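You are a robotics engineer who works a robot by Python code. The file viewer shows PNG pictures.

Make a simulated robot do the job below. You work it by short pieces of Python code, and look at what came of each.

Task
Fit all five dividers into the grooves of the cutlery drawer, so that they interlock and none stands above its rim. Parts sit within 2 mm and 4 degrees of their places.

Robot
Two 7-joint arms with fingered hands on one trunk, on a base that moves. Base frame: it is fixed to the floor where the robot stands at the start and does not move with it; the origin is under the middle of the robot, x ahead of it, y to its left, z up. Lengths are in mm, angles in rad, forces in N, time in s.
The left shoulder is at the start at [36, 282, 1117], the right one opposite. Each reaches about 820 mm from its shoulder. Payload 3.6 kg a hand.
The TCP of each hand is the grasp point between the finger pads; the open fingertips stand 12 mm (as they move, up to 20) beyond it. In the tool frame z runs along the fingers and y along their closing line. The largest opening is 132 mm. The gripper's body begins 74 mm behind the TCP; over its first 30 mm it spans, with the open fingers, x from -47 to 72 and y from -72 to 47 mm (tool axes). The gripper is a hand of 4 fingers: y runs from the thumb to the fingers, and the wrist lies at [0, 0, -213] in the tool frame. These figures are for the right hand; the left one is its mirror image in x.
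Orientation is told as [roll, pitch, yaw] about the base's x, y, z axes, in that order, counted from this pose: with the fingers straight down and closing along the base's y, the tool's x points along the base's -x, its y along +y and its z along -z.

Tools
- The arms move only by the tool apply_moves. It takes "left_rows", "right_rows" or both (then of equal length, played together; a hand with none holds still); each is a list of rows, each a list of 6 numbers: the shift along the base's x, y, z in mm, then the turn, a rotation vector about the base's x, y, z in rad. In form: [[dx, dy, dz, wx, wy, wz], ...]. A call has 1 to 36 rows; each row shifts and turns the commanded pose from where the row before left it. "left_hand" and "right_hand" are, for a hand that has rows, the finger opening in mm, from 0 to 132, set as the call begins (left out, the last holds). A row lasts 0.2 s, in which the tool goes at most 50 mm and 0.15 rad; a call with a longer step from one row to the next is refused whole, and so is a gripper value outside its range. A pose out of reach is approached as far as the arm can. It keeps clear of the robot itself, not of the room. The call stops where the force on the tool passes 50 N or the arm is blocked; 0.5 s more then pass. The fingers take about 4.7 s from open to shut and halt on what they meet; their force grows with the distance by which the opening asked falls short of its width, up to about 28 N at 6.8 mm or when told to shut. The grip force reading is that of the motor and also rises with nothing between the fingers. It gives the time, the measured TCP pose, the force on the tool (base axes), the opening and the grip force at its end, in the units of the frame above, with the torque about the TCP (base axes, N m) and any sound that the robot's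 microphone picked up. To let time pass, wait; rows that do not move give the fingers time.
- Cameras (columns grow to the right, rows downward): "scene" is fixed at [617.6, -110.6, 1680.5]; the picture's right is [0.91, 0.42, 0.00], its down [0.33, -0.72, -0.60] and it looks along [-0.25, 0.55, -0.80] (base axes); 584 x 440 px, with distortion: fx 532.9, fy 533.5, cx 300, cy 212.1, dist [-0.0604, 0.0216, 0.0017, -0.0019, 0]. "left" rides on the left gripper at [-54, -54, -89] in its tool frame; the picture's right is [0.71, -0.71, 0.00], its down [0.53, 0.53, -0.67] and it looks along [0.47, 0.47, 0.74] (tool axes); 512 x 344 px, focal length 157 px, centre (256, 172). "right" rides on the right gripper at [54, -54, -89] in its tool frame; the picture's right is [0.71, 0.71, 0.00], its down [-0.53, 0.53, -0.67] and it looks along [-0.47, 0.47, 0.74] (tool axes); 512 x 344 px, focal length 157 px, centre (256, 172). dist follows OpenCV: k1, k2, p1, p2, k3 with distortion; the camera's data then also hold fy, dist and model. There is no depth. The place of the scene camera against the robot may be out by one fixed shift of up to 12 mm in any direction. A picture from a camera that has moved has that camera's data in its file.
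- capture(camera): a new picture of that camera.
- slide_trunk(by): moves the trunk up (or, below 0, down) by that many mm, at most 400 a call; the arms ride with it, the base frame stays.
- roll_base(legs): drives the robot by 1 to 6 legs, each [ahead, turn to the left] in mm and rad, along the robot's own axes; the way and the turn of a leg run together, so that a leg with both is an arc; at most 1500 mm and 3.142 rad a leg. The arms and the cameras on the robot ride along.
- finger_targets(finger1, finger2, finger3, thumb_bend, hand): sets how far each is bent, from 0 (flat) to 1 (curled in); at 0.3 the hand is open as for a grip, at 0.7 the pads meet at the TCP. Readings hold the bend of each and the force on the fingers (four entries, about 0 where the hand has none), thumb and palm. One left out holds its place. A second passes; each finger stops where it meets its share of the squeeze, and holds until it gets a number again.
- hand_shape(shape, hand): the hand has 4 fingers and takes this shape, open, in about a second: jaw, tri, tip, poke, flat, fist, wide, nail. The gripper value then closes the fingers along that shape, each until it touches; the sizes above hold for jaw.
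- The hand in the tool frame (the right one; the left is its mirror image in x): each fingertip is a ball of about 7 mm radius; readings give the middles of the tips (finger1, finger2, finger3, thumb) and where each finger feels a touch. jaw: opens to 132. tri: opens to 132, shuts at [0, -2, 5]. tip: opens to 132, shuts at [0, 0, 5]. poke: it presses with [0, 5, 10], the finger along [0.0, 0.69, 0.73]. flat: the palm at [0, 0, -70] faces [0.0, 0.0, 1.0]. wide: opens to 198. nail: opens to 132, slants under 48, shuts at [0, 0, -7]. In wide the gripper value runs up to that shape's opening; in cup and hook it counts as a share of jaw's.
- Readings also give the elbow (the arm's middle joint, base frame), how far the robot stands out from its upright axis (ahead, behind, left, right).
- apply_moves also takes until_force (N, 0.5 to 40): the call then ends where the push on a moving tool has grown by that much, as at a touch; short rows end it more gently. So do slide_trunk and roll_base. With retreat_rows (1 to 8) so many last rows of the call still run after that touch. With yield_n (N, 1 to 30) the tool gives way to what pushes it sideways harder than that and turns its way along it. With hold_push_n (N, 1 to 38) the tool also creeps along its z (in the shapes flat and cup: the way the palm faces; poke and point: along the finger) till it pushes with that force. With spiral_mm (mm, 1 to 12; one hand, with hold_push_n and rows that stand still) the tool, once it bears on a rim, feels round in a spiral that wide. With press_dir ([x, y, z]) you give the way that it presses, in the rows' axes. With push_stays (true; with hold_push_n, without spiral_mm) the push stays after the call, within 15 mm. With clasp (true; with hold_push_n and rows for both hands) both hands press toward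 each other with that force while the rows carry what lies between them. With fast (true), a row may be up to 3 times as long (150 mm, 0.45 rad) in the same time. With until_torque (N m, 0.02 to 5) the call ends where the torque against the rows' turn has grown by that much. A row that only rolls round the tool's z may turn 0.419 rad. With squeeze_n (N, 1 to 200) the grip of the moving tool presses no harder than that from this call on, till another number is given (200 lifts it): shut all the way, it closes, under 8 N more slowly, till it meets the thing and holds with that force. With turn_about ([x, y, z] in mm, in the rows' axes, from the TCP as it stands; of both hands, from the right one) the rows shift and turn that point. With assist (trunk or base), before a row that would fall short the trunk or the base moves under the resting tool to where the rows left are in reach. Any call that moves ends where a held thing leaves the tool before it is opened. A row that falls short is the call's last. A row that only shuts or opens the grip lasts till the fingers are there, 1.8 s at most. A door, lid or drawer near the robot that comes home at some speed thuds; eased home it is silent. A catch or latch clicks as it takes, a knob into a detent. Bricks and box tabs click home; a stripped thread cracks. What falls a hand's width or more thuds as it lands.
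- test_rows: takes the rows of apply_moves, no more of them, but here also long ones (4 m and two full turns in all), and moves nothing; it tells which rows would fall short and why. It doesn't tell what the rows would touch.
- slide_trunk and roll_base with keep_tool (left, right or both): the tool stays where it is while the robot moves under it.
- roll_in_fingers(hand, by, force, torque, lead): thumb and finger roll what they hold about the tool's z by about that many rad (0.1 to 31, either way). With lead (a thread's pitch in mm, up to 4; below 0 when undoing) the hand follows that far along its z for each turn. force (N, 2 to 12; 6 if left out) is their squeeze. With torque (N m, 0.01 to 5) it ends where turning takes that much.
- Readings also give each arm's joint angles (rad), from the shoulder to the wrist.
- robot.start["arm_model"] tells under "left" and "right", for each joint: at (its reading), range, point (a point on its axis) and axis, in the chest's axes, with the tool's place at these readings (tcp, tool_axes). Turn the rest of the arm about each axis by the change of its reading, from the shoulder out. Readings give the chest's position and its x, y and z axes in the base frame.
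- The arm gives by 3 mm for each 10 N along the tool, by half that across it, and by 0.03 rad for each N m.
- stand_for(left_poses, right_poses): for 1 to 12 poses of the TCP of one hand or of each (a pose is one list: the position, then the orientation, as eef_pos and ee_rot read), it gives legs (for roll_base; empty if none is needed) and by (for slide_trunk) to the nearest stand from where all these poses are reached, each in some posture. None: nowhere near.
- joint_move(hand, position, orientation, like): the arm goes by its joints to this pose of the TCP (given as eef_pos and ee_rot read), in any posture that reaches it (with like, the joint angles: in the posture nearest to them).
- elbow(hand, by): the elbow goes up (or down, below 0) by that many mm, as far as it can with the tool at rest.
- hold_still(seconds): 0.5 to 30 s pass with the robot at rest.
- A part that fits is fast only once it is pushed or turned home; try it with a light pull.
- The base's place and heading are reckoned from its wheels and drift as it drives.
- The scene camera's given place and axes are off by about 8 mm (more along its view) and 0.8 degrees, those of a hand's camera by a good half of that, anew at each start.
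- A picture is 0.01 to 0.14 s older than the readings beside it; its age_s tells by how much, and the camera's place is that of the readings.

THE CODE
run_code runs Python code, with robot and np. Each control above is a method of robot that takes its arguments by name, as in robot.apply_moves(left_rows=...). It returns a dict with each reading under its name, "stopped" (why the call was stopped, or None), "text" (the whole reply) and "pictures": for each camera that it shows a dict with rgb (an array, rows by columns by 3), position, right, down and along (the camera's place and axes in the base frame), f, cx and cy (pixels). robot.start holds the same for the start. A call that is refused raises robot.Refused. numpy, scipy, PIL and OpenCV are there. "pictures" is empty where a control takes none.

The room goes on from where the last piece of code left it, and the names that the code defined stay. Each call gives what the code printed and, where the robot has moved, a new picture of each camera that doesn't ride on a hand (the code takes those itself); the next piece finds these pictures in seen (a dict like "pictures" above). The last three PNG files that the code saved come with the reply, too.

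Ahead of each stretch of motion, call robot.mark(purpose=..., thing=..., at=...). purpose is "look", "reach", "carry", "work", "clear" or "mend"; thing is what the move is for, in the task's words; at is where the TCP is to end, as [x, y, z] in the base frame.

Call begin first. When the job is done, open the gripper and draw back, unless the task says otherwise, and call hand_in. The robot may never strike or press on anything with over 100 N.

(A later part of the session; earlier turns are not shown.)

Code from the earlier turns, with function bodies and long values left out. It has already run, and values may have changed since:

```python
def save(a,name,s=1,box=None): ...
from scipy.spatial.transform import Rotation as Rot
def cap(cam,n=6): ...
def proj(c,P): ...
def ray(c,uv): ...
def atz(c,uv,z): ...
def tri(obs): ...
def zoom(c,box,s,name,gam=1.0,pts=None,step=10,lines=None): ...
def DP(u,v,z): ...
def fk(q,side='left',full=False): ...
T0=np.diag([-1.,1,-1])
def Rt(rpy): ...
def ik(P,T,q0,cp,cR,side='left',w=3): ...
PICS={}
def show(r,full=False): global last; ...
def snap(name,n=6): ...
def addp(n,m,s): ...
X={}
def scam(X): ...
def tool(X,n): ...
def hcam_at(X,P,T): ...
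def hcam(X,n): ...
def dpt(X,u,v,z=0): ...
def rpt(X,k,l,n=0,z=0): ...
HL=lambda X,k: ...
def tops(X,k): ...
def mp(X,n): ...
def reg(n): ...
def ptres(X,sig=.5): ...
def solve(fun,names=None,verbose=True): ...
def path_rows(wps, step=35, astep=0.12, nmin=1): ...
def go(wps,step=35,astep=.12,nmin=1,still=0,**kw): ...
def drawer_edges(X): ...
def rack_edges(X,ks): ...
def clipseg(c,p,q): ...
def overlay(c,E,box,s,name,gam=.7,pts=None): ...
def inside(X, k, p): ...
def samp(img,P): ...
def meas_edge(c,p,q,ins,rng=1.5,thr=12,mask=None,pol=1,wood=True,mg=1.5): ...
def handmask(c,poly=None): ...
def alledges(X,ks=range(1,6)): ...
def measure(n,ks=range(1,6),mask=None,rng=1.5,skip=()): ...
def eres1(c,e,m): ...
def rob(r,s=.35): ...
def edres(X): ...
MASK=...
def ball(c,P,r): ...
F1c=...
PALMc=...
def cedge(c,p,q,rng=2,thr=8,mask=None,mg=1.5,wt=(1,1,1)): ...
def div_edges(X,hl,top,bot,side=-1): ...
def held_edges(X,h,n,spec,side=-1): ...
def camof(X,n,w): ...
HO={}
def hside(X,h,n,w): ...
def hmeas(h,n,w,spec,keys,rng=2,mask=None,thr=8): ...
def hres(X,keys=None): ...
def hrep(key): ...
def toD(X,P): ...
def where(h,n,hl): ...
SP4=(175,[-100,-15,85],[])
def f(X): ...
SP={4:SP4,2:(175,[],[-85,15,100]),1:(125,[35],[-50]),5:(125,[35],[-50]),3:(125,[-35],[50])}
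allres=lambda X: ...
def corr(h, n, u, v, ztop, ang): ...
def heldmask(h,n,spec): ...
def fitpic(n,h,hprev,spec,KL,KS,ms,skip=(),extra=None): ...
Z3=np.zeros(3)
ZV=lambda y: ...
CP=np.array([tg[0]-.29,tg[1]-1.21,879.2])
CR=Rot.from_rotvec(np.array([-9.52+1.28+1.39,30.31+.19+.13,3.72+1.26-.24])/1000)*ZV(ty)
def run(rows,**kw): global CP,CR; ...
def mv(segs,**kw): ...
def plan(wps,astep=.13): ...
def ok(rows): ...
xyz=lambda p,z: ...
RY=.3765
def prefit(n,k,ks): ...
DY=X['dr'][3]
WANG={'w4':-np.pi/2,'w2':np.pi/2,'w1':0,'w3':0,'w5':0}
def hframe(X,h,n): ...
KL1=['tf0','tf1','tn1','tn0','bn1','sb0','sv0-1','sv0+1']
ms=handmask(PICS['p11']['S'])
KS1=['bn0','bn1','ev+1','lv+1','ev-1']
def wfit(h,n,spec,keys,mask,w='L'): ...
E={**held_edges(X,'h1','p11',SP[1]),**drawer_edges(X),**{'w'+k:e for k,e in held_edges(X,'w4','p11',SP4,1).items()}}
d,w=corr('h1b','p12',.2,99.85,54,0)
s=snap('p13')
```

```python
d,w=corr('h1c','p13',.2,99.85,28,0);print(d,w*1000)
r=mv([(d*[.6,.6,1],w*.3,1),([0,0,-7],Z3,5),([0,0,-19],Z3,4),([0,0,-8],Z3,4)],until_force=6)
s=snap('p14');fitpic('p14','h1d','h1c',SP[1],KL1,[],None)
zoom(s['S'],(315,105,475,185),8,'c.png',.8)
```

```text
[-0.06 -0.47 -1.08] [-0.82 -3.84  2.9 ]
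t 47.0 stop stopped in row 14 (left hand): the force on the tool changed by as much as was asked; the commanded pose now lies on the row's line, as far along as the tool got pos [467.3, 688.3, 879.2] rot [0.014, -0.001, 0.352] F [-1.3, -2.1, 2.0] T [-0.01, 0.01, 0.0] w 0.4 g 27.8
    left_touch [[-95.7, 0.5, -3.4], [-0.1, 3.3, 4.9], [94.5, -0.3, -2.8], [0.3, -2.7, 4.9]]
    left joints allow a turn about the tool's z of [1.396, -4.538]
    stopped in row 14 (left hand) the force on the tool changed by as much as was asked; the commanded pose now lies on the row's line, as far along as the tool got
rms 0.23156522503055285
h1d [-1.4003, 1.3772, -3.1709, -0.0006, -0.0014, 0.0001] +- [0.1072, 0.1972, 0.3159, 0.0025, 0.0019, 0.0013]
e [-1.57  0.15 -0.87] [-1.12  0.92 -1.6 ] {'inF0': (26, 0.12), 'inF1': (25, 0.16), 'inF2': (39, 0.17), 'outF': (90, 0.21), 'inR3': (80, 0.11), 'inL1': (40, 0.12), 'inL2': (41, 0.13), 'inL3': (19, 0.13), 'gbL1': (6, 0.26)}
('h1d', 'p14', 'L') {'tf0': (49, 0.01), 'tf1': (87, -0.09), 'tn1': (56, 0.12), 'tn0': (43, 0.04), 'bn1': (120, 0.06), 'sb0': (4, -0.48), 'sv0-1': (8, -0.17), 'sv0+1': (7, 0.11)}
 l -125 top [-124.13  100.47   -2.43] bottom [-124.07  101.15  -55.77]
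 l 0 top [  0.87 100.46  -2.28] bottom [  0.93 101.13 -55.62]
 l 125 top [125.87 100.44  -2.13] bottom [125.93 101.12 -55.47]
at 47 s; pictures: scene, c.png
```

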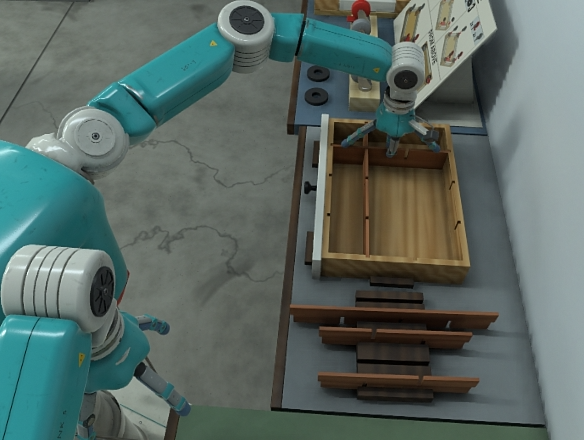

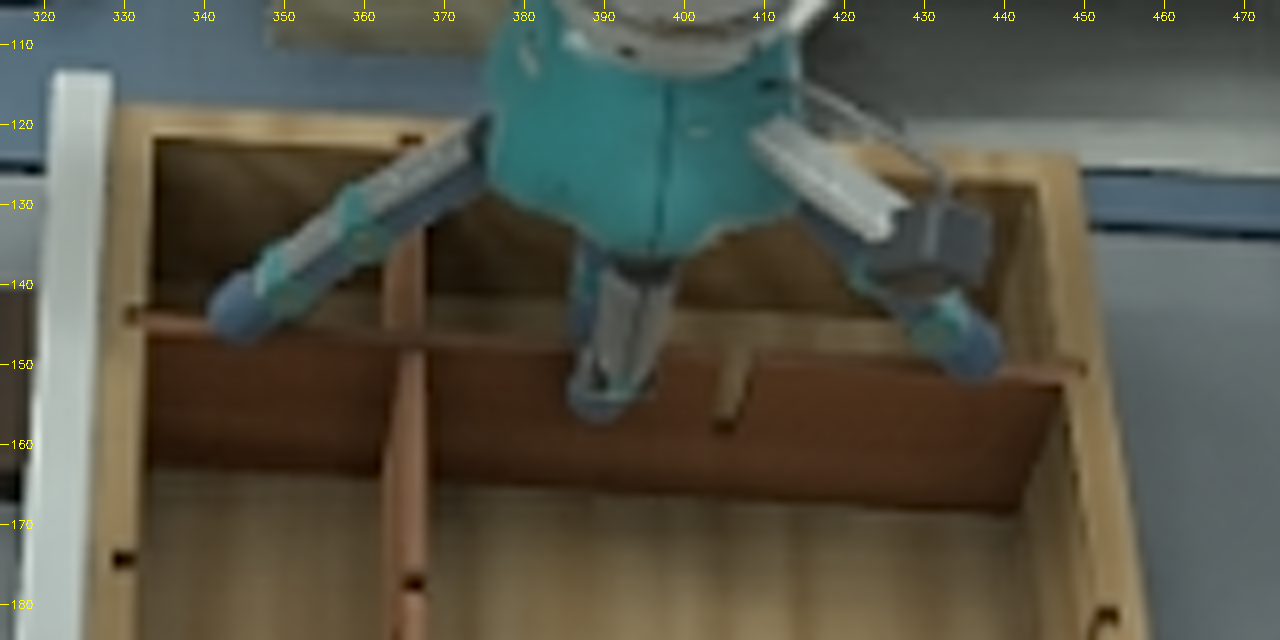

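```python
robot.mark(purpose='clear',thing='first short divider',at=[float(CP[0]),float(CP[1]),915])
run([[0]*6]+plan([(xyz(CP,915),CR,18)]),left_hand=26)
g=rpt(X,3,0)
rows=plan([(xyz(CP+.1*(g-CP),930),ZV(DY+.3),35),(xyz(CP+.55*(g-CP),930),ZV(DY+1.75),35),(xyz(g,915),ZV(RY+np.pi),35),(xyz(g,900),ZV(RY+np.pi),10)],astep=.145)
if ok(rows):
    robot.mark(purpose='reach',thing='second short divider',at=[float(g[0]),float(g[1]),877]);run(rows)
    s=snap('p15');save(s['L']['rgb'],'l.png',2);print(CP,CR.as_euler('xyz'),last['left_joint angles'])
    P,T=prefit('p15',3,[2,3,5]);print(rpt(X,3,0)-P)
    overlay(hcam(X,'p15'),alledges(X,[2,3,5]),(0,0,512,290),3,'a.png')
```

```text
t 48.9 stop None pos [466.0, 688.8, 913.4] rot [0.014, -0.001, 0.348] F [-0.1, 0.0, 0.2] T [-0.01, 0.01, -0.01] w 26.4 g 0.1
    left joints allow a turn about the tool's z of [1.396, -4.538]
25 every row is in reach
t 54.5 stop None pos [604.1, 301.5, 897.7] rot [-0.001, -0.004, -2.766] F [-0.5, 0.2, 0.9] T [-0.01, -0.01, -0.01] w 26.4 g 0.1
    left joints allow a turn about the tool's z of [5.585, -0.349]
[603.48 301.06 900.  ] [ 0.    0.   -2.77] [1.379, 0.986, -1.271, 1.381, -1.538, 1.497, 2.621]
e [ 1.    1.21 -0.44] [-1.62  1.28  0.46] {'outN': (106, 0.1), 'outR': (10, 0.18), 'd2t0-1': (115, 0.24), 'd2t0+1': (113, 0.05), 'd3t0-1': (34, -0.07), 'd3t0+1': (115, 0.13), 'd3t1-1': (53, 0.22), 'd3t1+1': (79, 0.24), 'd5t0-1': (65, 0.2), 'd5t0+1': (66, 0.12), 'd5t1-1': (11, -0.05), 'd5t1+1': (31, 0.19)}
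divider in tool [-2.01  0.94 17.54]
[ -1.62  -1.65 -17.53]
at 55 s; pictures: scene, l.png, a.png
```

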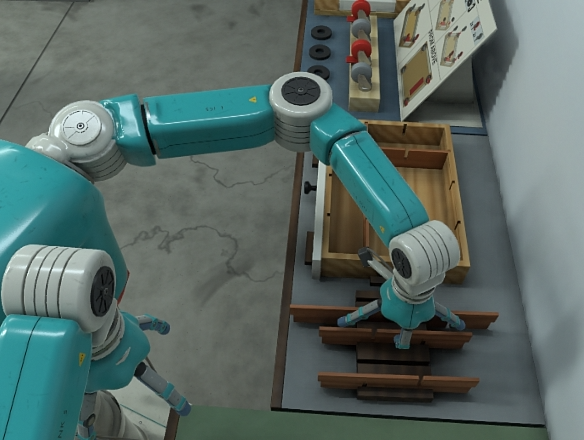

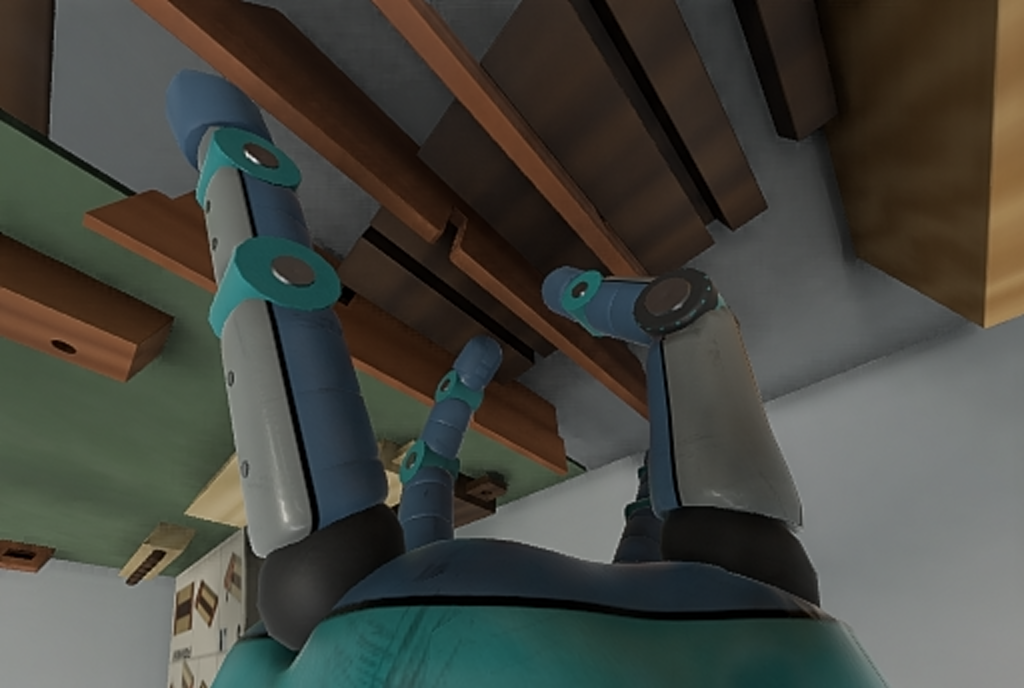

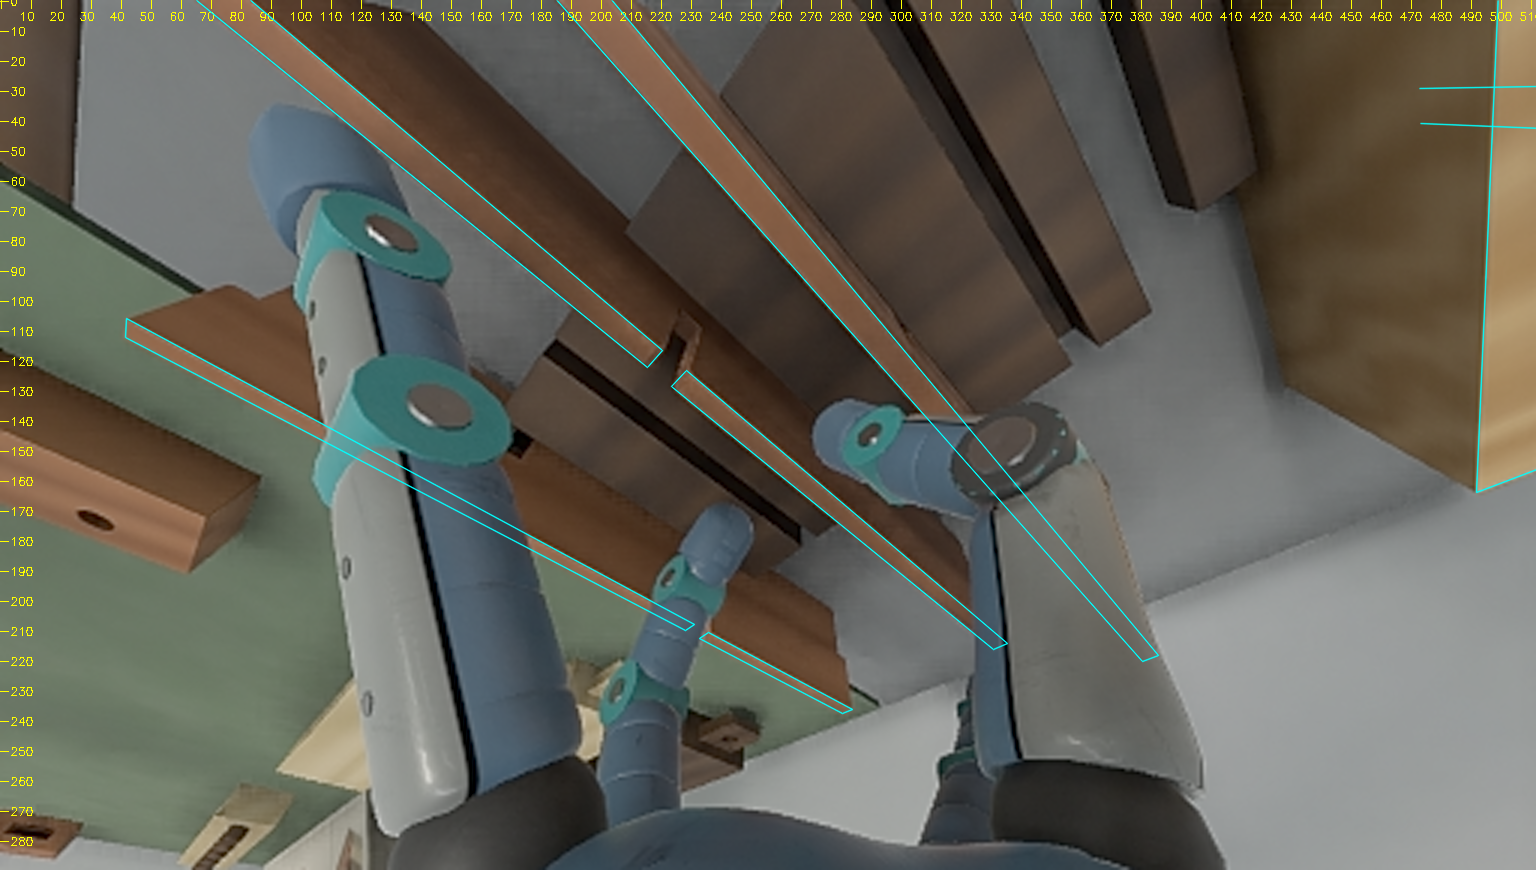

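```python
print(last['left_fingertips'],last['left_bend'])
t_=xyz(g+.5*(rpt(X,3,0)-P),877.5)
r=run(plan([(t_+[0,0,8],CR,7),(t_,CR,2)]),until_force=12);print(r['left_fingertips'],r['left_finger forces'])
if not r['stopped']:
    r=run([[0]*6]*2,left_hand=0);print(r['left_fingertips'],r['left_finger forces'])
s=snap('p16');save(s['L']['rgb'],'l.png',2)
```

```text
[[-90.2, 0.5, -4.1], [0.3, 19.6, 5.0], [95.7, -0.6, -10.8], [-1.1, -20.2, 4.4]] [0.11, 0.62, 0.05, 0.62]
t 56.4 stop None pos [602.1, 300.9, 874.8] rot [0.0, 0.004, -2.764] F [-0.5, 0.3, -0.8] T [0.02, -0.03, 0.02] w 26.4 g 0.0
    left_touch [None, None, [97.3, 0.4, -3.9], None]
    left joints allow a turn about the tool's z of [5.585, -0.349]
[[-98.5, 0.5, -11.9], [0.3, 19.6, 5.0], [97.1, 0.7, -9.9], [-1.1, -20.2, 4.4]] [0.0, 0.1, 0.4, 0.0, 0.0, 0.0]
t 58.2 stop None pos [602.1, 300.7, 874.5] rot [0.0, 0.002, -2.764] F [-0.2, 0.5, -0.9] T [-0.02, 0.0, 0.0] w 1.5 g 28.0
    left_mean force [-0.15, -0.12, 0.52]
    left_touch [[-96.1, 0.1, -5.1], [-0.9, 3.3, 4.9], [96.1, -0.3, -4.6], [-0.1, -1.5, 4.3]]
    left joints allow a turn about the tool's z of [5.585, -0.349]
[[-96.5, -0.3, -10.8], [0.6, 7.5, 4.7], [96.2, -0.2, -9.3], [-0.6, -6.5, 3.4]] [2.7, 25.2, 2.7, 0.0, 25.3, 0.0]
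at 58 s; pictures: scene, l.png
```

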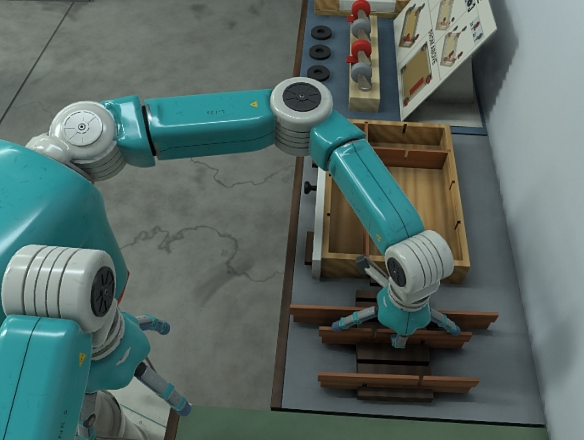

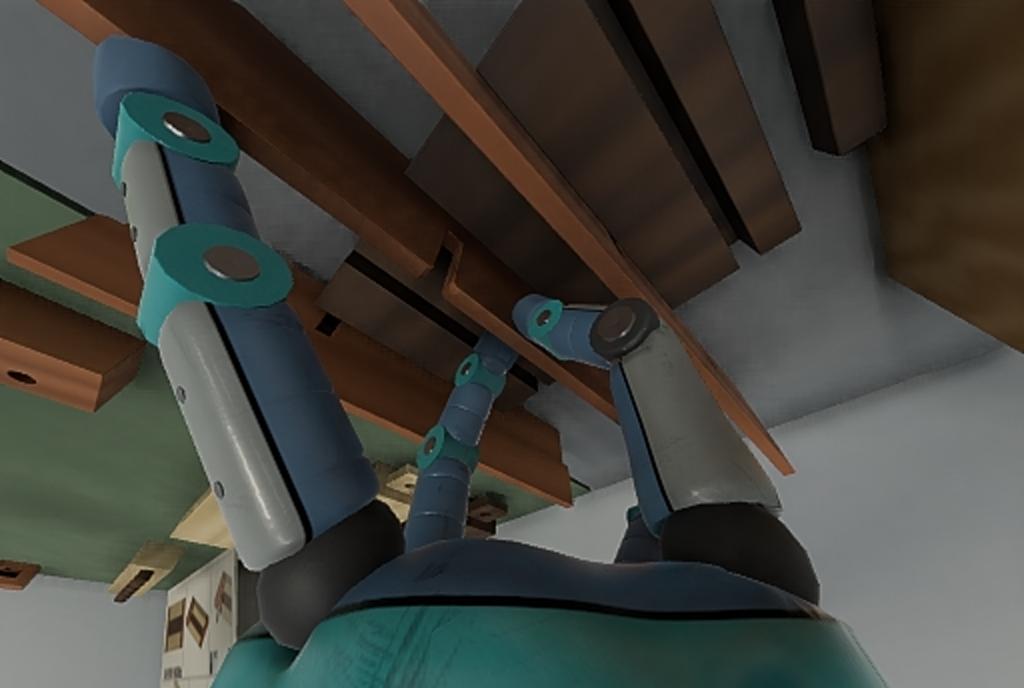

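```python
CP[2]-=1.5
tg=dpt(X,-.5,14.2)
rows=plan([(xyz(CP,905),CR,10),(xyz(CP,948),CR,22),(xyz(CP+.07*(tg-CP),964),ZV(RY+np.pi-.12),30),(xyz(CP+.5*(tg-CP),968),ZV(DY+1.6),35),(xyz(CP+.95*(tg-CP),962),ZV(DY+.07),35),(xyz(tg,950),ZV(DY),12),(xyz(tg,942),ZV(DY),8)],astep=.14)
if ok(rows):
    robot.mark(purpose='carry',thing='second short divider',at=[float(tg[0]),float(tg[1]),878]);run(rows)
    s=snap('p17')
    F1c[:]=[(46,40),(52,17),(78,20),(102,35),(116,55),(127,78),(135,120),(155,140),(152,153),(191,245),(203,265),(200,344),(128,344),(122,282),(78,172),(68,158),(70,130),(56,85),(55,68)]
    addp('h3',[0,1,-4.8,0,-.002,0],[2,.5,.4,.05,.003,.02])
    fitpic('p17','h3','h3',SP[1],KL1,KS1,handmask(s['S']))
    wfit('w4','p17',SP4,['tn2','tf2','tn3','tf3','bn0','sb2','sv2-1','sv2+1'],MASK['p17']|heldmask('h3','p17',SP[1]))
    E={**held_edges(X,'h3','p17',SP[1]),**drawer_edges(X),**{'w'+k:e for k,e in held_edges(X,'w4','p17',SP4,1).items()}}
    overlay(hcam(X,'p17'),E,(0,0,512,250),3,'a.png');overlay(camof(X,'p17','S'),held_edges(X,'h3','p17',SP[1]),(315,125,475,205),9,'b.png')
```

```text
31 every row is in reach
t 64.8 stop None pos [494.2, 608.2, 941.6] rot [0.003, 0.005, 0.351] F [0.6, 0.2, -1.3] T [-0.01, 0.03, 0.05] w 2.1 g 28.4
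    left_touch [[-95.9, -0.6, -5.4], [-0.3, 2.9, 5.6], [95.9, 0.3, -3.7], [0.1, -3.0, 3.7]]
    left joints allow a turn about the tool's z of [1.745, -4.189]
rms 0.2913812668110702
h3 [-0.4058, 1.0227, -4.6161, -0.0292, -0.0011, 0.0008] +- [0.1033, 0.1917, 0.3012, 0.0026, 0.0026, 0.0018]
e [0.4  0.63 0.43] [ 1.19 -0.17  0.01] {'inF1': (26, 0.16), 'outF': (21, 0.1), 'inL0': (72, 0.11), 'inL1': (41, 0.15), 'inL2': (9, 0.08), 'inL3': (18, 0.13), 'gbL0': (4, 0.22)}
('h3', 'p17', 'L') {'tf0': (46, -0.08), 'tf1': (40, -0.05), 'tn1': (61, 0.04), 'tn0': (39, 0.09), 'bn1': (124, 0.09), 'sb0': (4, -0.48), 'sv0-1': (7, -0.02), 'sv0+1': (7, -0.01)}
('h3', 'p17', 'S') {'bn0': (9, -0.21), 'bn1': (39, -0.02), 'ev+1': (4, -0.03), 'lv+1': (4, -0.07), 'ev-1': (4, 0.18)}
 l -125 top [-125.34   15.28   63.25] bottom [-125.52   13.93    9.93]
 l 0 top [-0.34 15.44 62.84] bottom [-0.52 14.1   9.52]
 l 125 top [124.66  15.6   62.43] bottom [124.48  14.26   9.11]
rms 0.14629483130927784
w4 [-49.4434, 0.6394, -1.6042, 0.0023, 0.0001, 0.0004] +- [0.2244, 0.1342, 0.2776, 0.0032, 0.001, 0.0012]
('w4', 'p17', 'L') {'tn2': (61, 0.0), 'tf2': (56, -0.02), 'tn3': (87, 0.03), 'tf3': (94, -0.02), 'bn0': (142, -0.05), 'sb2': (4, 0.26), 'sv2-1': (8, 0.14), 'sv2+1': (9, -0.11)}
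at 65 s; pictures: scene, a.png, b.png
```

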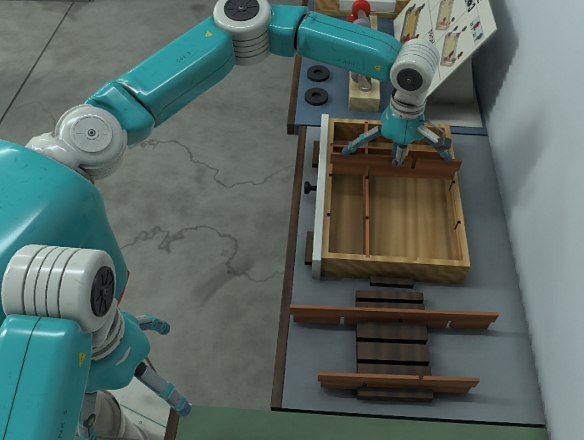

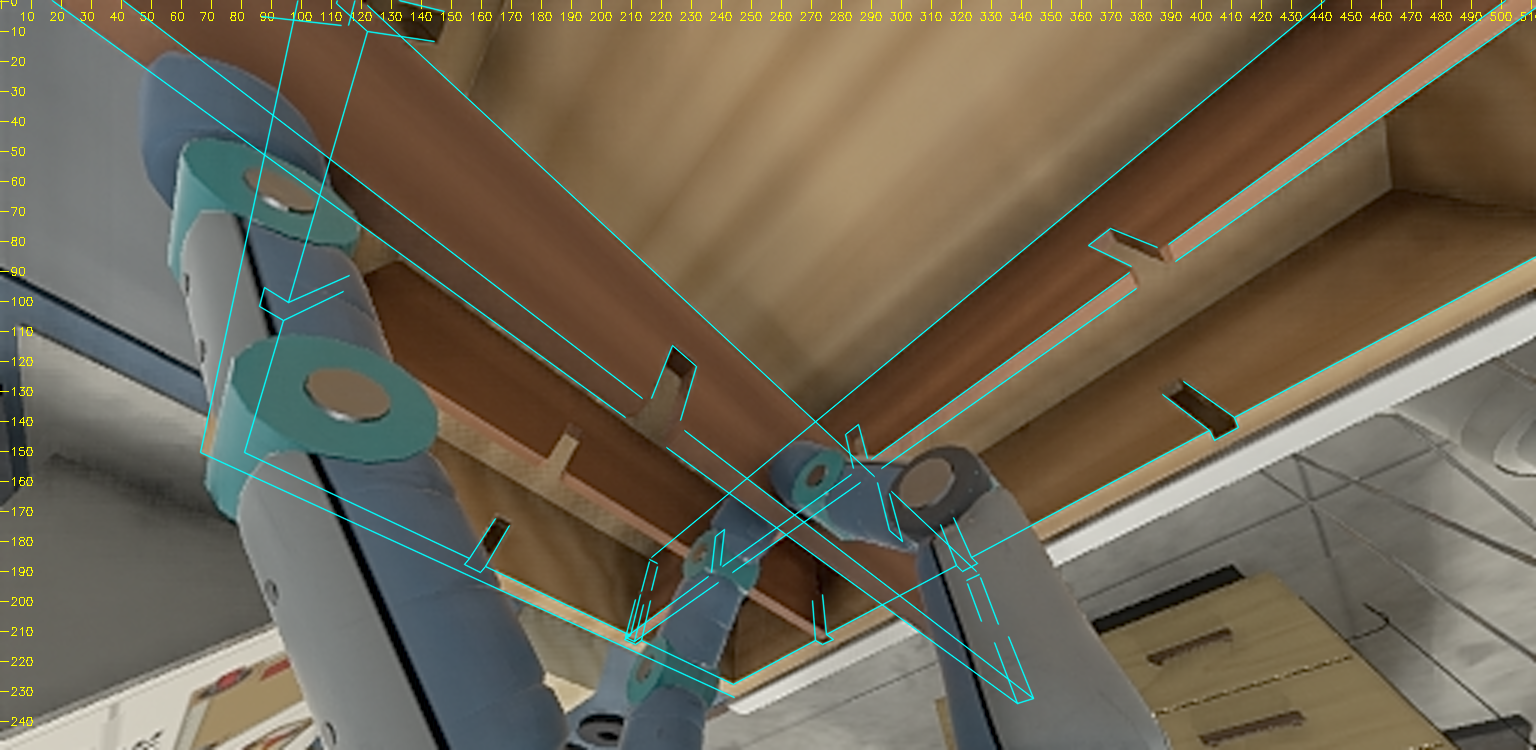

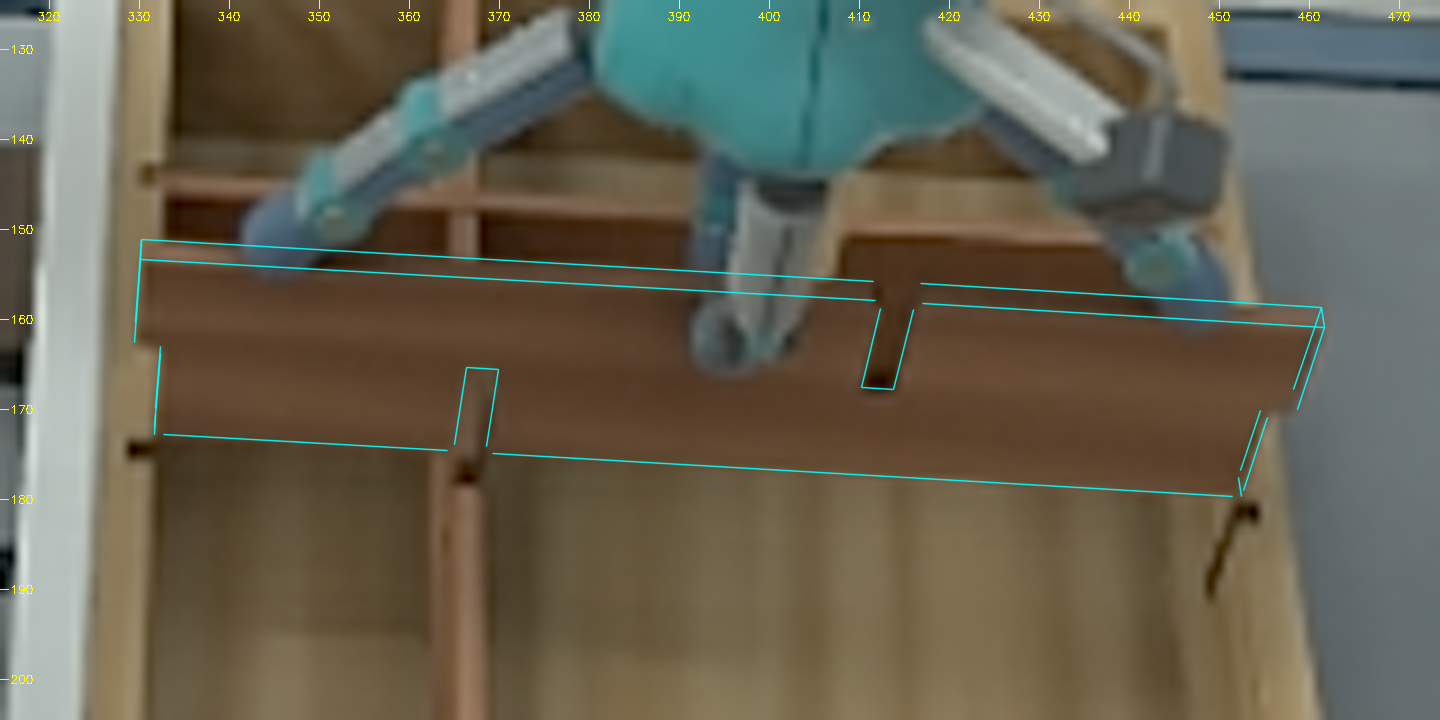

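```python
def drawer_shift(n,keys=('outN','outR','inL0','inL1','outF','inF0','inF2','inN0')):
    c=camof(X,n,'S');c0=scam(X);E=drawer_edges(X);m=handmask(c) if False else None;o={}
    for k in keys:
        v=[]
        for cc in(c0,c):
            mm=np.array(meas_edge(cc,*E[k],inside(X,k,None),rng=1.2))
            if len(mm)<5:break
            Q=np.array([toD(X,atz(cc,x[1:3],X['dr'][2])) for x in mm]);v.append(np.median(Q[:,0 if 'R' in k or 'L' in k else 1]))
        if len(v)==2:o[k]=round(float(v[1]-v[0]),2)
    print('drawer shift',o)
drawer_shift('p17')
def corr2(h,n,u,v,z,ang,b=.5):
    d,w=corr(h,n,u,v,z,ang);Pt,T=tool(X,n)
    w0=(Rot.from_rotvec(w)*Rot.from_matrix(T@T0)*CR.inv()).as_rotvec();d0=Pt+d-CP
    print('d',d,'from cmd',d0,'w',w*1000,'from cmd',w0*1000)
    return d,b*w+(1-b)*w0
d,w=corr2('h3','p17',.35,15.3,55.5,0)
mv([(d,w,2)])
s=snap('p18');fitpic('p18','h3b','h3',SP[1],KL1,KS1,handmask(s['S']))
```

```text
drawer shift {'outN': -0.02, 'outR': -0.02, 'inL0': 0.02, 'inL1': 0.07, 'outF': -0.11, 'inF0': 0.12, 'inF2': 0.28, 'inN0': 0.0}
d [ 0.67  0.22 -7.37] from cmd [ 0.34  0.35 -7.34] w [24.77  5.55 -1.33] from cmd [27.06 11.1  -0.84]
t 65.5 stop None pos [495.9, 608.8, 934.7] rot [0.029, -0.001, 0.35] F [-0.3, 0.3, -1.0] T [-0.02, 0.01, -0.03] w 2.1 g 27.8
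    left_touch [[-96.6, 0.4, -5.4], [0.2, 3.0, 5.0], [95.7, 0.1, -3.3], [0.0, -2.5, 4.2]]
    left joints allow a turn about the tool's z of [1.745, -4.189]
rms 0.2618884008638988
h3b [-0.4392, 1.0844, -4.5445, -0.029, -0.0001, 0.001] +- [0.0988, 0.1829, 0.2889, 0.0025, 0.0018, 0.0014]
e [-0.94  0.82 -0.34] [-1.    0.44 -2.09] {'inF1': (25, 0.13), 'outF': (22, 0.17), 'inL0': (63, 0.12), 'inL1': (45, 0.17), 'inL2': (11, 0.04), 'inL3': (18, 0.2), 'gbL0': (4, 0.19)}
('h3b', 'p18', 'L') {'tf0': (45, -0.11), 'tf1': (23, -0.05), 'tn1': (73, 0.1), 'tn0': (40, 0.15), 'bn1': (120, 0.06), 'sb0': (4, -0.53), 'sv0-1': (7, -0.11), 'sv0+1': (10, 0.05)}
('h3b', 'p18', 'S') {'bn0': (9, 0.06), 'bn1': (45, -0.03), 'ev+1': (4, -0.24), 'lv+1': (3, -0.1), 'ev-1': (4, 0.39)}
 l -125 top [-124.71   16.22   55.08] bottom [-124.69   16.17    1.74]
 l 0 top [ 0.29 16.   55.13] bottom [ 0.31 15.96  1.79]
 l 125 top [125.29  15.79  55.18] bottom [125.31  15.74   1.84]
at 66 s; pictures: scene
```

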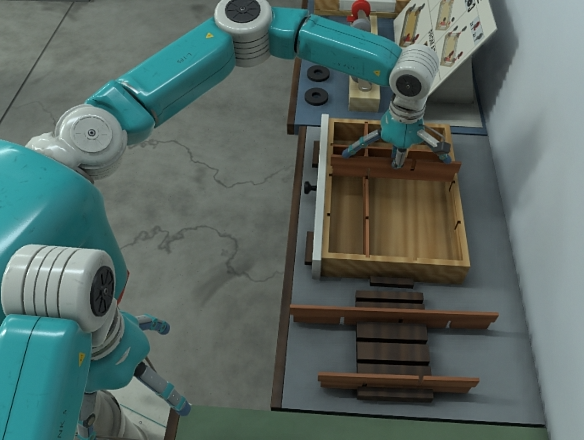

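```python
d,w=corr2('h3b','p18',.3,15.3,54,0)
r=mv([(d*[.8,.8,1],w*.5,1),([0,0,-6],Z3,4),([0,0,-19],Z3,4)],until_force=4)
s=snap('p19');fitpic('p19','h3c','h3b',SP[1],KL1,['bn0','bn1','ev+1','ev-1'],handmask(s['S']))
```

```text
d [ 0.25 -0.65 -1.13] from cmd [-0.38  0.04 -1.4 ] w [0.62 0.65 1.71] from cmd [1.29 1.77 0.16]
t 67.7 stop None pos [495.9, 609.1, 908.4] rot [0.029, -0.001, 0.35] F [0.3, 0.4, 0.1] T [-0.01, -0.01, 0.02] w 2.1 g 27.8
    left_touch [[-96.2, -0.5, -5.1], [0.4, 3.2, 4.9], [96.2, 0.3, -4.0], [-0.7, -2.6, 4.3]]
    left joints allow a turn about the tool's z of [1.745, -4.189]
rms 0.23765984689941722
h3c [-0.3889, 1.0769, -4.3938, -0.0297, -0.0, 0.0021] +- [0.0985, 0.1809, 0.2783, 0.0023, 0.0018, 0.0014]
e [-0.21  0.18 -0.16] [-0.61  1.69 -1.27] {'inF1': (14, 0.17), 'inF2': (12, 0.14), 'outF': (40, 0.16), 'inR3': (28, 0.1), 'outR': (60, 0.1), 'gsR2+1': (5, 0.11), 'inL0': (45, 0.1), 'inL1': (50, 0.15), 'inL2': (19, 0.09), 'inL3': (19, 0.17), 'gbL0': (5, 0.22)}
('h3c', 'p19', 'L') {'tf0': (44, -0.03), 'tf1': (83, -0.11), 'tn1': (60, 0.12), 'tn0': (43, 0.09), 'bn1': (95, 0.05), 'sb0': (4, -0.47), 'sv0-1': (7, -0.05), 'sv0+1': (9, 0.06)}
('h3c', 'p19', 'S') {'bn0': (18, -0.03), 'bn1': (48, 0.06), 'ev+1': (4, -0.14), 'ev-1': (4, -0.0)}
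 l -125 top [-124.19   15.39   28.96] bottom [-124.23   15.36  -24.38]
 l 0 top [ 0.81 15.43 28.86] bottom [  0.77  15.39 -24.48]
 l 125 top [125.81  15.46  28.77] bottom [125.77  15.43 -24.57]
at 68 s; pictures: scene
```

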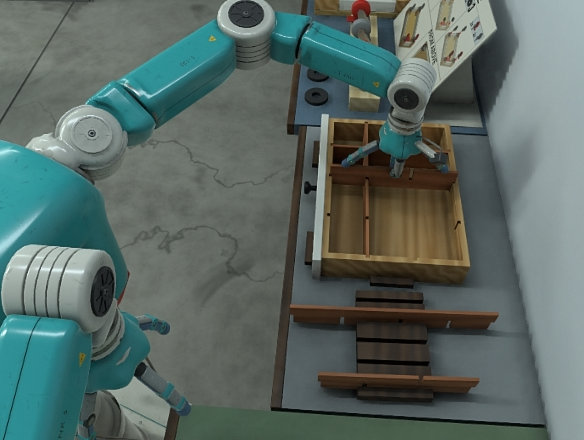

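```python
d,w=corr2('h3c','p19',.1,15.2,28,0)
r=mv([(d,w*.3,1),([0,0,-7],Z3,5),([-.2,-.2,-19],Z3,4),([0,0,-8],Z3,4)],until_force=6)
s=snap('p20');fitpic('p20','h3d','h3c',SP[1],KL1,[],None)
zoom(s['S'],(315,125,475,205),8,'c.png',.8);print(CP)
```

```text
d [-0.58 -0.45 -0.86] from cmd [-0.69  0.42 -1.12] w [ 0.88 -0.48 -0.29] from cmd [ 1.46  1.28 -1.49]
t 71.2 stop stopped in row 14 (left hand): the force on the tool changed by as much as was asked; the commanded pose now lies on the row's line, as far along as the tool got pos [494.4, 607.7, 877.5] rot [0.029, -0.001, 0.35] F [0.5, 1.7, 2.8] T [0.01, 0.02, -0.01] w 1.8 g 28.6
    left_touch [[-96.1, -0.8, -5.8], [0.6, 2.9, 4.8], [96.3, 0.4, -5.2], [0.5, -2.9, 3.6]]
    left joints allow a turn about the tool's z of [1.745, -4.189]
    stopped in row 14 (left hand) the force on the tool changed by as much as was asked; the commanded pose now lies on the row's line, as far along as the tool got
rms 0.2470254154932121
h3d [-0.5937, 1.1204, -4.4643, -0.0314, 0.0001, 0.002] +- [0.1066, 0.1986, 0.3148, 0.0026, 0.0019, 0.0014]
e [ 0.34  0.46 -0.44] [-0.33  1.01 -0.7 ] {'inF2': (50, 0.26), 'outF': (63, 0.2), 'inR2': (79, 0.11), 'inR3': (30, 0.12), 'gsR2-1': (7, 0.21), 'gsR2+1': (8, 0.05), 'inL0': (19, 0.08), 'inL1': (60, 0.14), 'inL2': (23, 0.08), 'inL3': (21, 0.13), 'gbL0': (7, 0.19)}
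('h3d', 'p20', 'L') {'tf0': (40, 0.06), 'tf1': (83, -0.04), 'tn1': (41, 0.02), 'tn0': (45, 0.05), 'bn1': (95, 0.04), 'sb0': (4, -0.34), 'sv0-1': (8, -0.03), 'sv0+1': (9, -0.02)}
 l -125 top [-125.27   14.65   -2.23] bottom [-125.28   14.53  -55.57]
 l 0 top [-0.27 14.74 -2.25] bottom [ -0.28  14.61 -55.59]
 l 125 top [124.73  14.83  -2.27] bottom [124.72  14.7  -55.61]
[495.01 607.76 877.5 ]
at 71 s; pictures: scene, c.png
```

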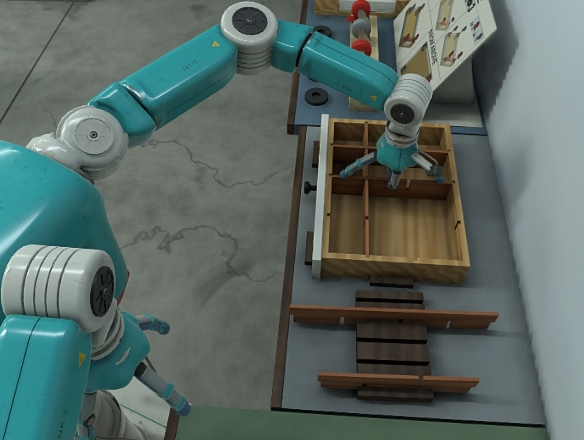

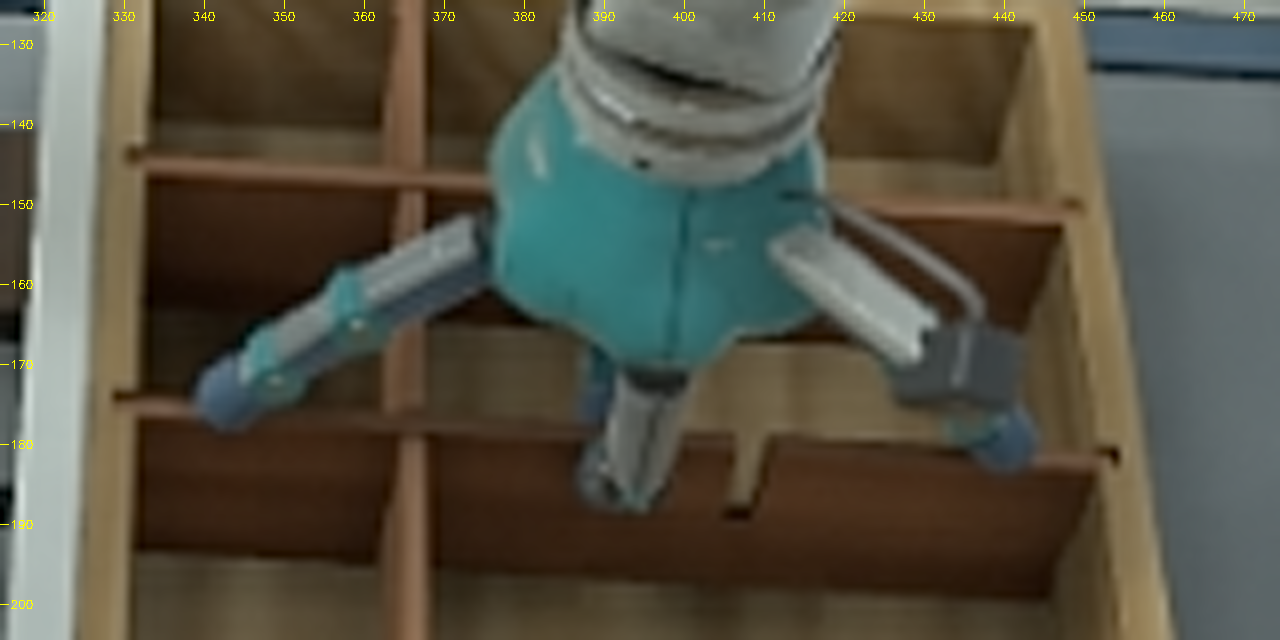

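```python
robot.mark(purpose='clear',thing='second short divider',at=[float(CP[0]),float(CP[1]),912])
run([[0]*6]+plan([(xyz(CP,912),CR,18)]),left_hand=26)
g=rpt(X,5,-.7,-.3)
rows=plan([(xyz(CP+.08*(g-CP),925),ZV(DY),35),(xyz(CP+.95*(g-CP),920),ZV(RY),42),(xyz(g,908),ZV(RY),25),(xyz(g,900),ZV(RY),10)])
if ok(rows):
    robot.mark(purpose='reach',thing='third short divider',at=[float(g[0]),float(g[1]),876]);run(rows)
    s=snap('p21');print(CP,last['left_joint angles'])
    P,T=prefit('p21',5,[2,5]);d=rpt(X,5,0)-P;print(d)
    if np.linalg.norm(d[:2])<3:
        t_=CP+d*[.6,.6,1]-[0,0,4.2]
        r=run(plan([(t_+[0,0,8],CR,7),(t_,CR,2)]),until_force=12)
        if not r['stopped']:
            r=run([[0]*6]*2,left_hand=0);print(r['left_fingertips'],r['left_finger forces'])
        s=snap('p22');save(s['L']['rgb'],'l.png',2)
```

```text
t 73.1 stop None pos [495.0, 607.2, 911.6] rot [0.029, -0.001, 0.35] F [-1.3, 0.7, -0.3] T [-0.01, 0.02, 0.02] w 26.5 g 0.0
    left joints allow a turn about the tool's z of [1.745, -4.189]
12 every row is in reach
t 76.0 stop None pos [632.4, 229.3, 898.1] rot [0.002, -0.003, 0.372] F [0.4, -0.8, 0.9] T [-0.03, -0.03, -0.03] w 26.5 g 0.0
    left joints allow a turn about the tool's z of [2.443, -3.491]
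[631.01 229.95 900.  ] [1.426, 0.764, -1.232, 1.204, -1.595, 1.55, -0.478]
e [-0.69  1.34  1.64] [-0.93  1.43  1.23] {'inF1': (22, 0.23), 'inF2': (31, 0.15), 'outF': (49, 0.2), 'inN2': (35, 0.09), 'outN': (65, 0.1), 'inR0': (15, 0.2), 'inR1': (10, 0.21), 'outR': (48, 0.15), 'd2t0-1': (120, 0.07), 'd2t0+1': (113, 0.1), 'd5t0-1': (76, -0.08), 'd5t0+1': (54, -0.16), 'd5t1-1': (108, 0.15), 'd5t1+1': (33, 0.11)}
divider in tool [ 0.23 -0.12 20.01]
[ -0.16  -0.15 -20.01]
t 78.0 stop None pos [630.6, 229.1, 876.2] rot [0.002, -0.005, 0.372] F [-0.8, 0.1, 1.4] T [0.03, -0.05, 0.0] w 26.5 g 0.1
    left_touch [[-96.4, -0.1, -3.3], None, [97.0, 0.4, -4.2], None]
    left joints allow a turn about the tool's z of [2.443, -3.491]
t 79.8 stop None pos [630.6, 229.1, 875.7] rot [0.002, -0.003, 0.372] F [-0.1, 0.2, 0.8] T [-0.02, 0.01, -0.02] w 0.7 g 27.6
    left_mean force [-0.23, -0.03, 1.17]
    left_touch [[-94.7, -0.6, -4.3], [-0.3, 2.1, 4.5], [95.4, -0.4, -4.5], [0.4, -2.7, 4.8]]
    left joints allow a turn about the tool's z of [2.443, -3.491]
[[-94.7, 0.2, -8.5], [0.5, 5.9, 5.1], [96.3, -0.2, -8.6], [0.3, -6.9, 4.3]] [4.7, 24.4, 4.5, 0.0, 25.0, 0.0]
at 80 s; pictures: scene, l.png
```

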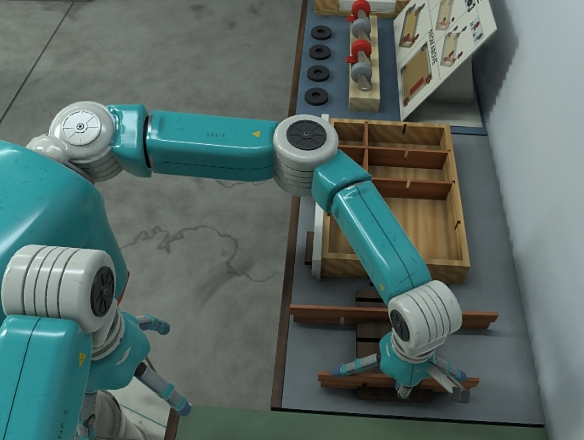

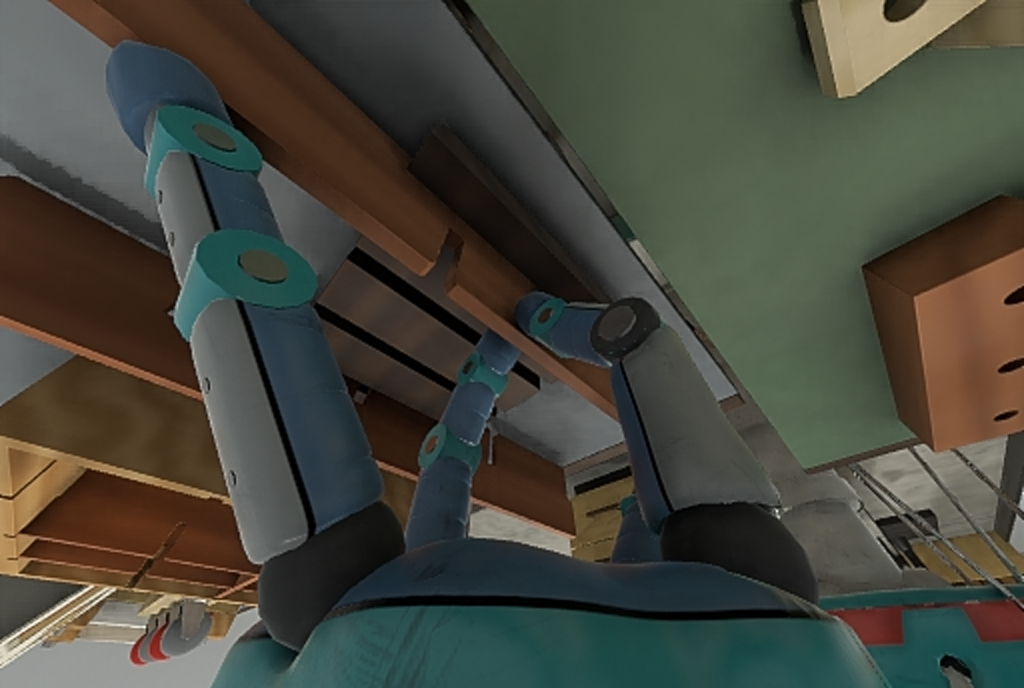

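```python
tg=dpt(X,-.8,-85)
rows=plan([(xyz(CP,905),CR,10),(xyz(CP,948),CR,22),(xyz(CP+.08*(tg-CP),962),CR,30),(xyz(CP+.94*(tg-CP),958),ZV(DY),35),(xyz(tg,948),ZV(DY),22),(xyz(tg,942),ZV(DY),6)])
if ok(rows):
    robot.mark(purpose='carry',thing='third short divider',at=[float(tg[0]),float(tg[1]),878]);run(rows)
    s=snap('p23');F1c[5]=(132,78);F1c[7]=(160,140);F1c[8]=(158,153)
    addp('h5',[0,0,-4.2,0,0,0],[2,.5,.4,.05,.003,.02])
    fitpic('p23','h5','h5',SP[1],KL1,KS1,handmask(s['S']))
    E={**held_edges(X,'h5','p23',SP[1]),**drawer_edges(X),**{'w'+k:e for k,e in held_edges(X,'w4','p23',SP4,1).items()}}
    overlay(hcam(X,'p23'),E,(0,0,512,260),3,'a.png');overlay(camof(X,'p23','S'),held_edges(X,'h5','p23',SP[1]),(315,170,475,250),9,'b.png')
```

```text
16 every row is in reach
t 83.4 stop None pos [527.8, 515.2, 941.7] rot [0.0, -0.002, 0.345] F [-0.7, -0.4, -0.9] T [0.0, -0.02, -0.01] w 0.7 g 27.8
    left_touch [[-95.5, 0.0, -4.0], [0.5, 2.5, 5.7], [95.7, -0.6, -4.1], [0.4, -3.0, 5.1]]
    left joints allow a turn about the tool's z of [1.92, -4.014]
rms 0.24320530858025233
h5 [-0.6338, 0.1589, -4.07, -0.0105, 0.0019, -0.0006] +- [0.0987, 0.1859, 0.288, 0.0024, 0.0026, 0.0017]
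e [ 0.06  0.88 -0.34] [-2.46  0.79  0.47] {'inF0': (8, 0.12), 'inF2': (11, 0.18), 'outF': (28, 0.19), 'inN0': (31, 0.13), 'inN1': (66, 0.15), 'outN': (104, 0.12), 'inR3': (11, 0.11), 'outR': (20, 0.15), 'inL0': (34, 0.13), 'inL1': (16, 0.2), 'inL2': (15, 0.09)}
('h5', 'p23', 'L') {'tf0': (33, -0.11), 'tf1': (78, -0.12), 'tn1': (65, 0.08), 'tn0': (35, 0.31), 'bn1': (133, 0.04), 'sb0': (4, -0.49), 'sv0-1': (10, -0.05), 'sv0+1': (9, 0.15)}
('h5', 'p23', 'S') {'bn0': (15, 0.23), 'bn1': (55, 0.05), 'ev+1': (4, -0.14), 'lv+1': (3, -0.08), 'ev-1': (4, -0.1)}
 l -125 top [-125.74  -83.23   61.81] bottom [-125.82  -83.9     8.48]
 l 0 top [ -0.74 -83.94  61.63] bottom [ -0.83 -84.61   8.29]
 l 125 top [124.25 -84.65  61.44] bottom [124.17 -85.32   8.11]
at 83 s; pictures: scene, a.png, b.png
```

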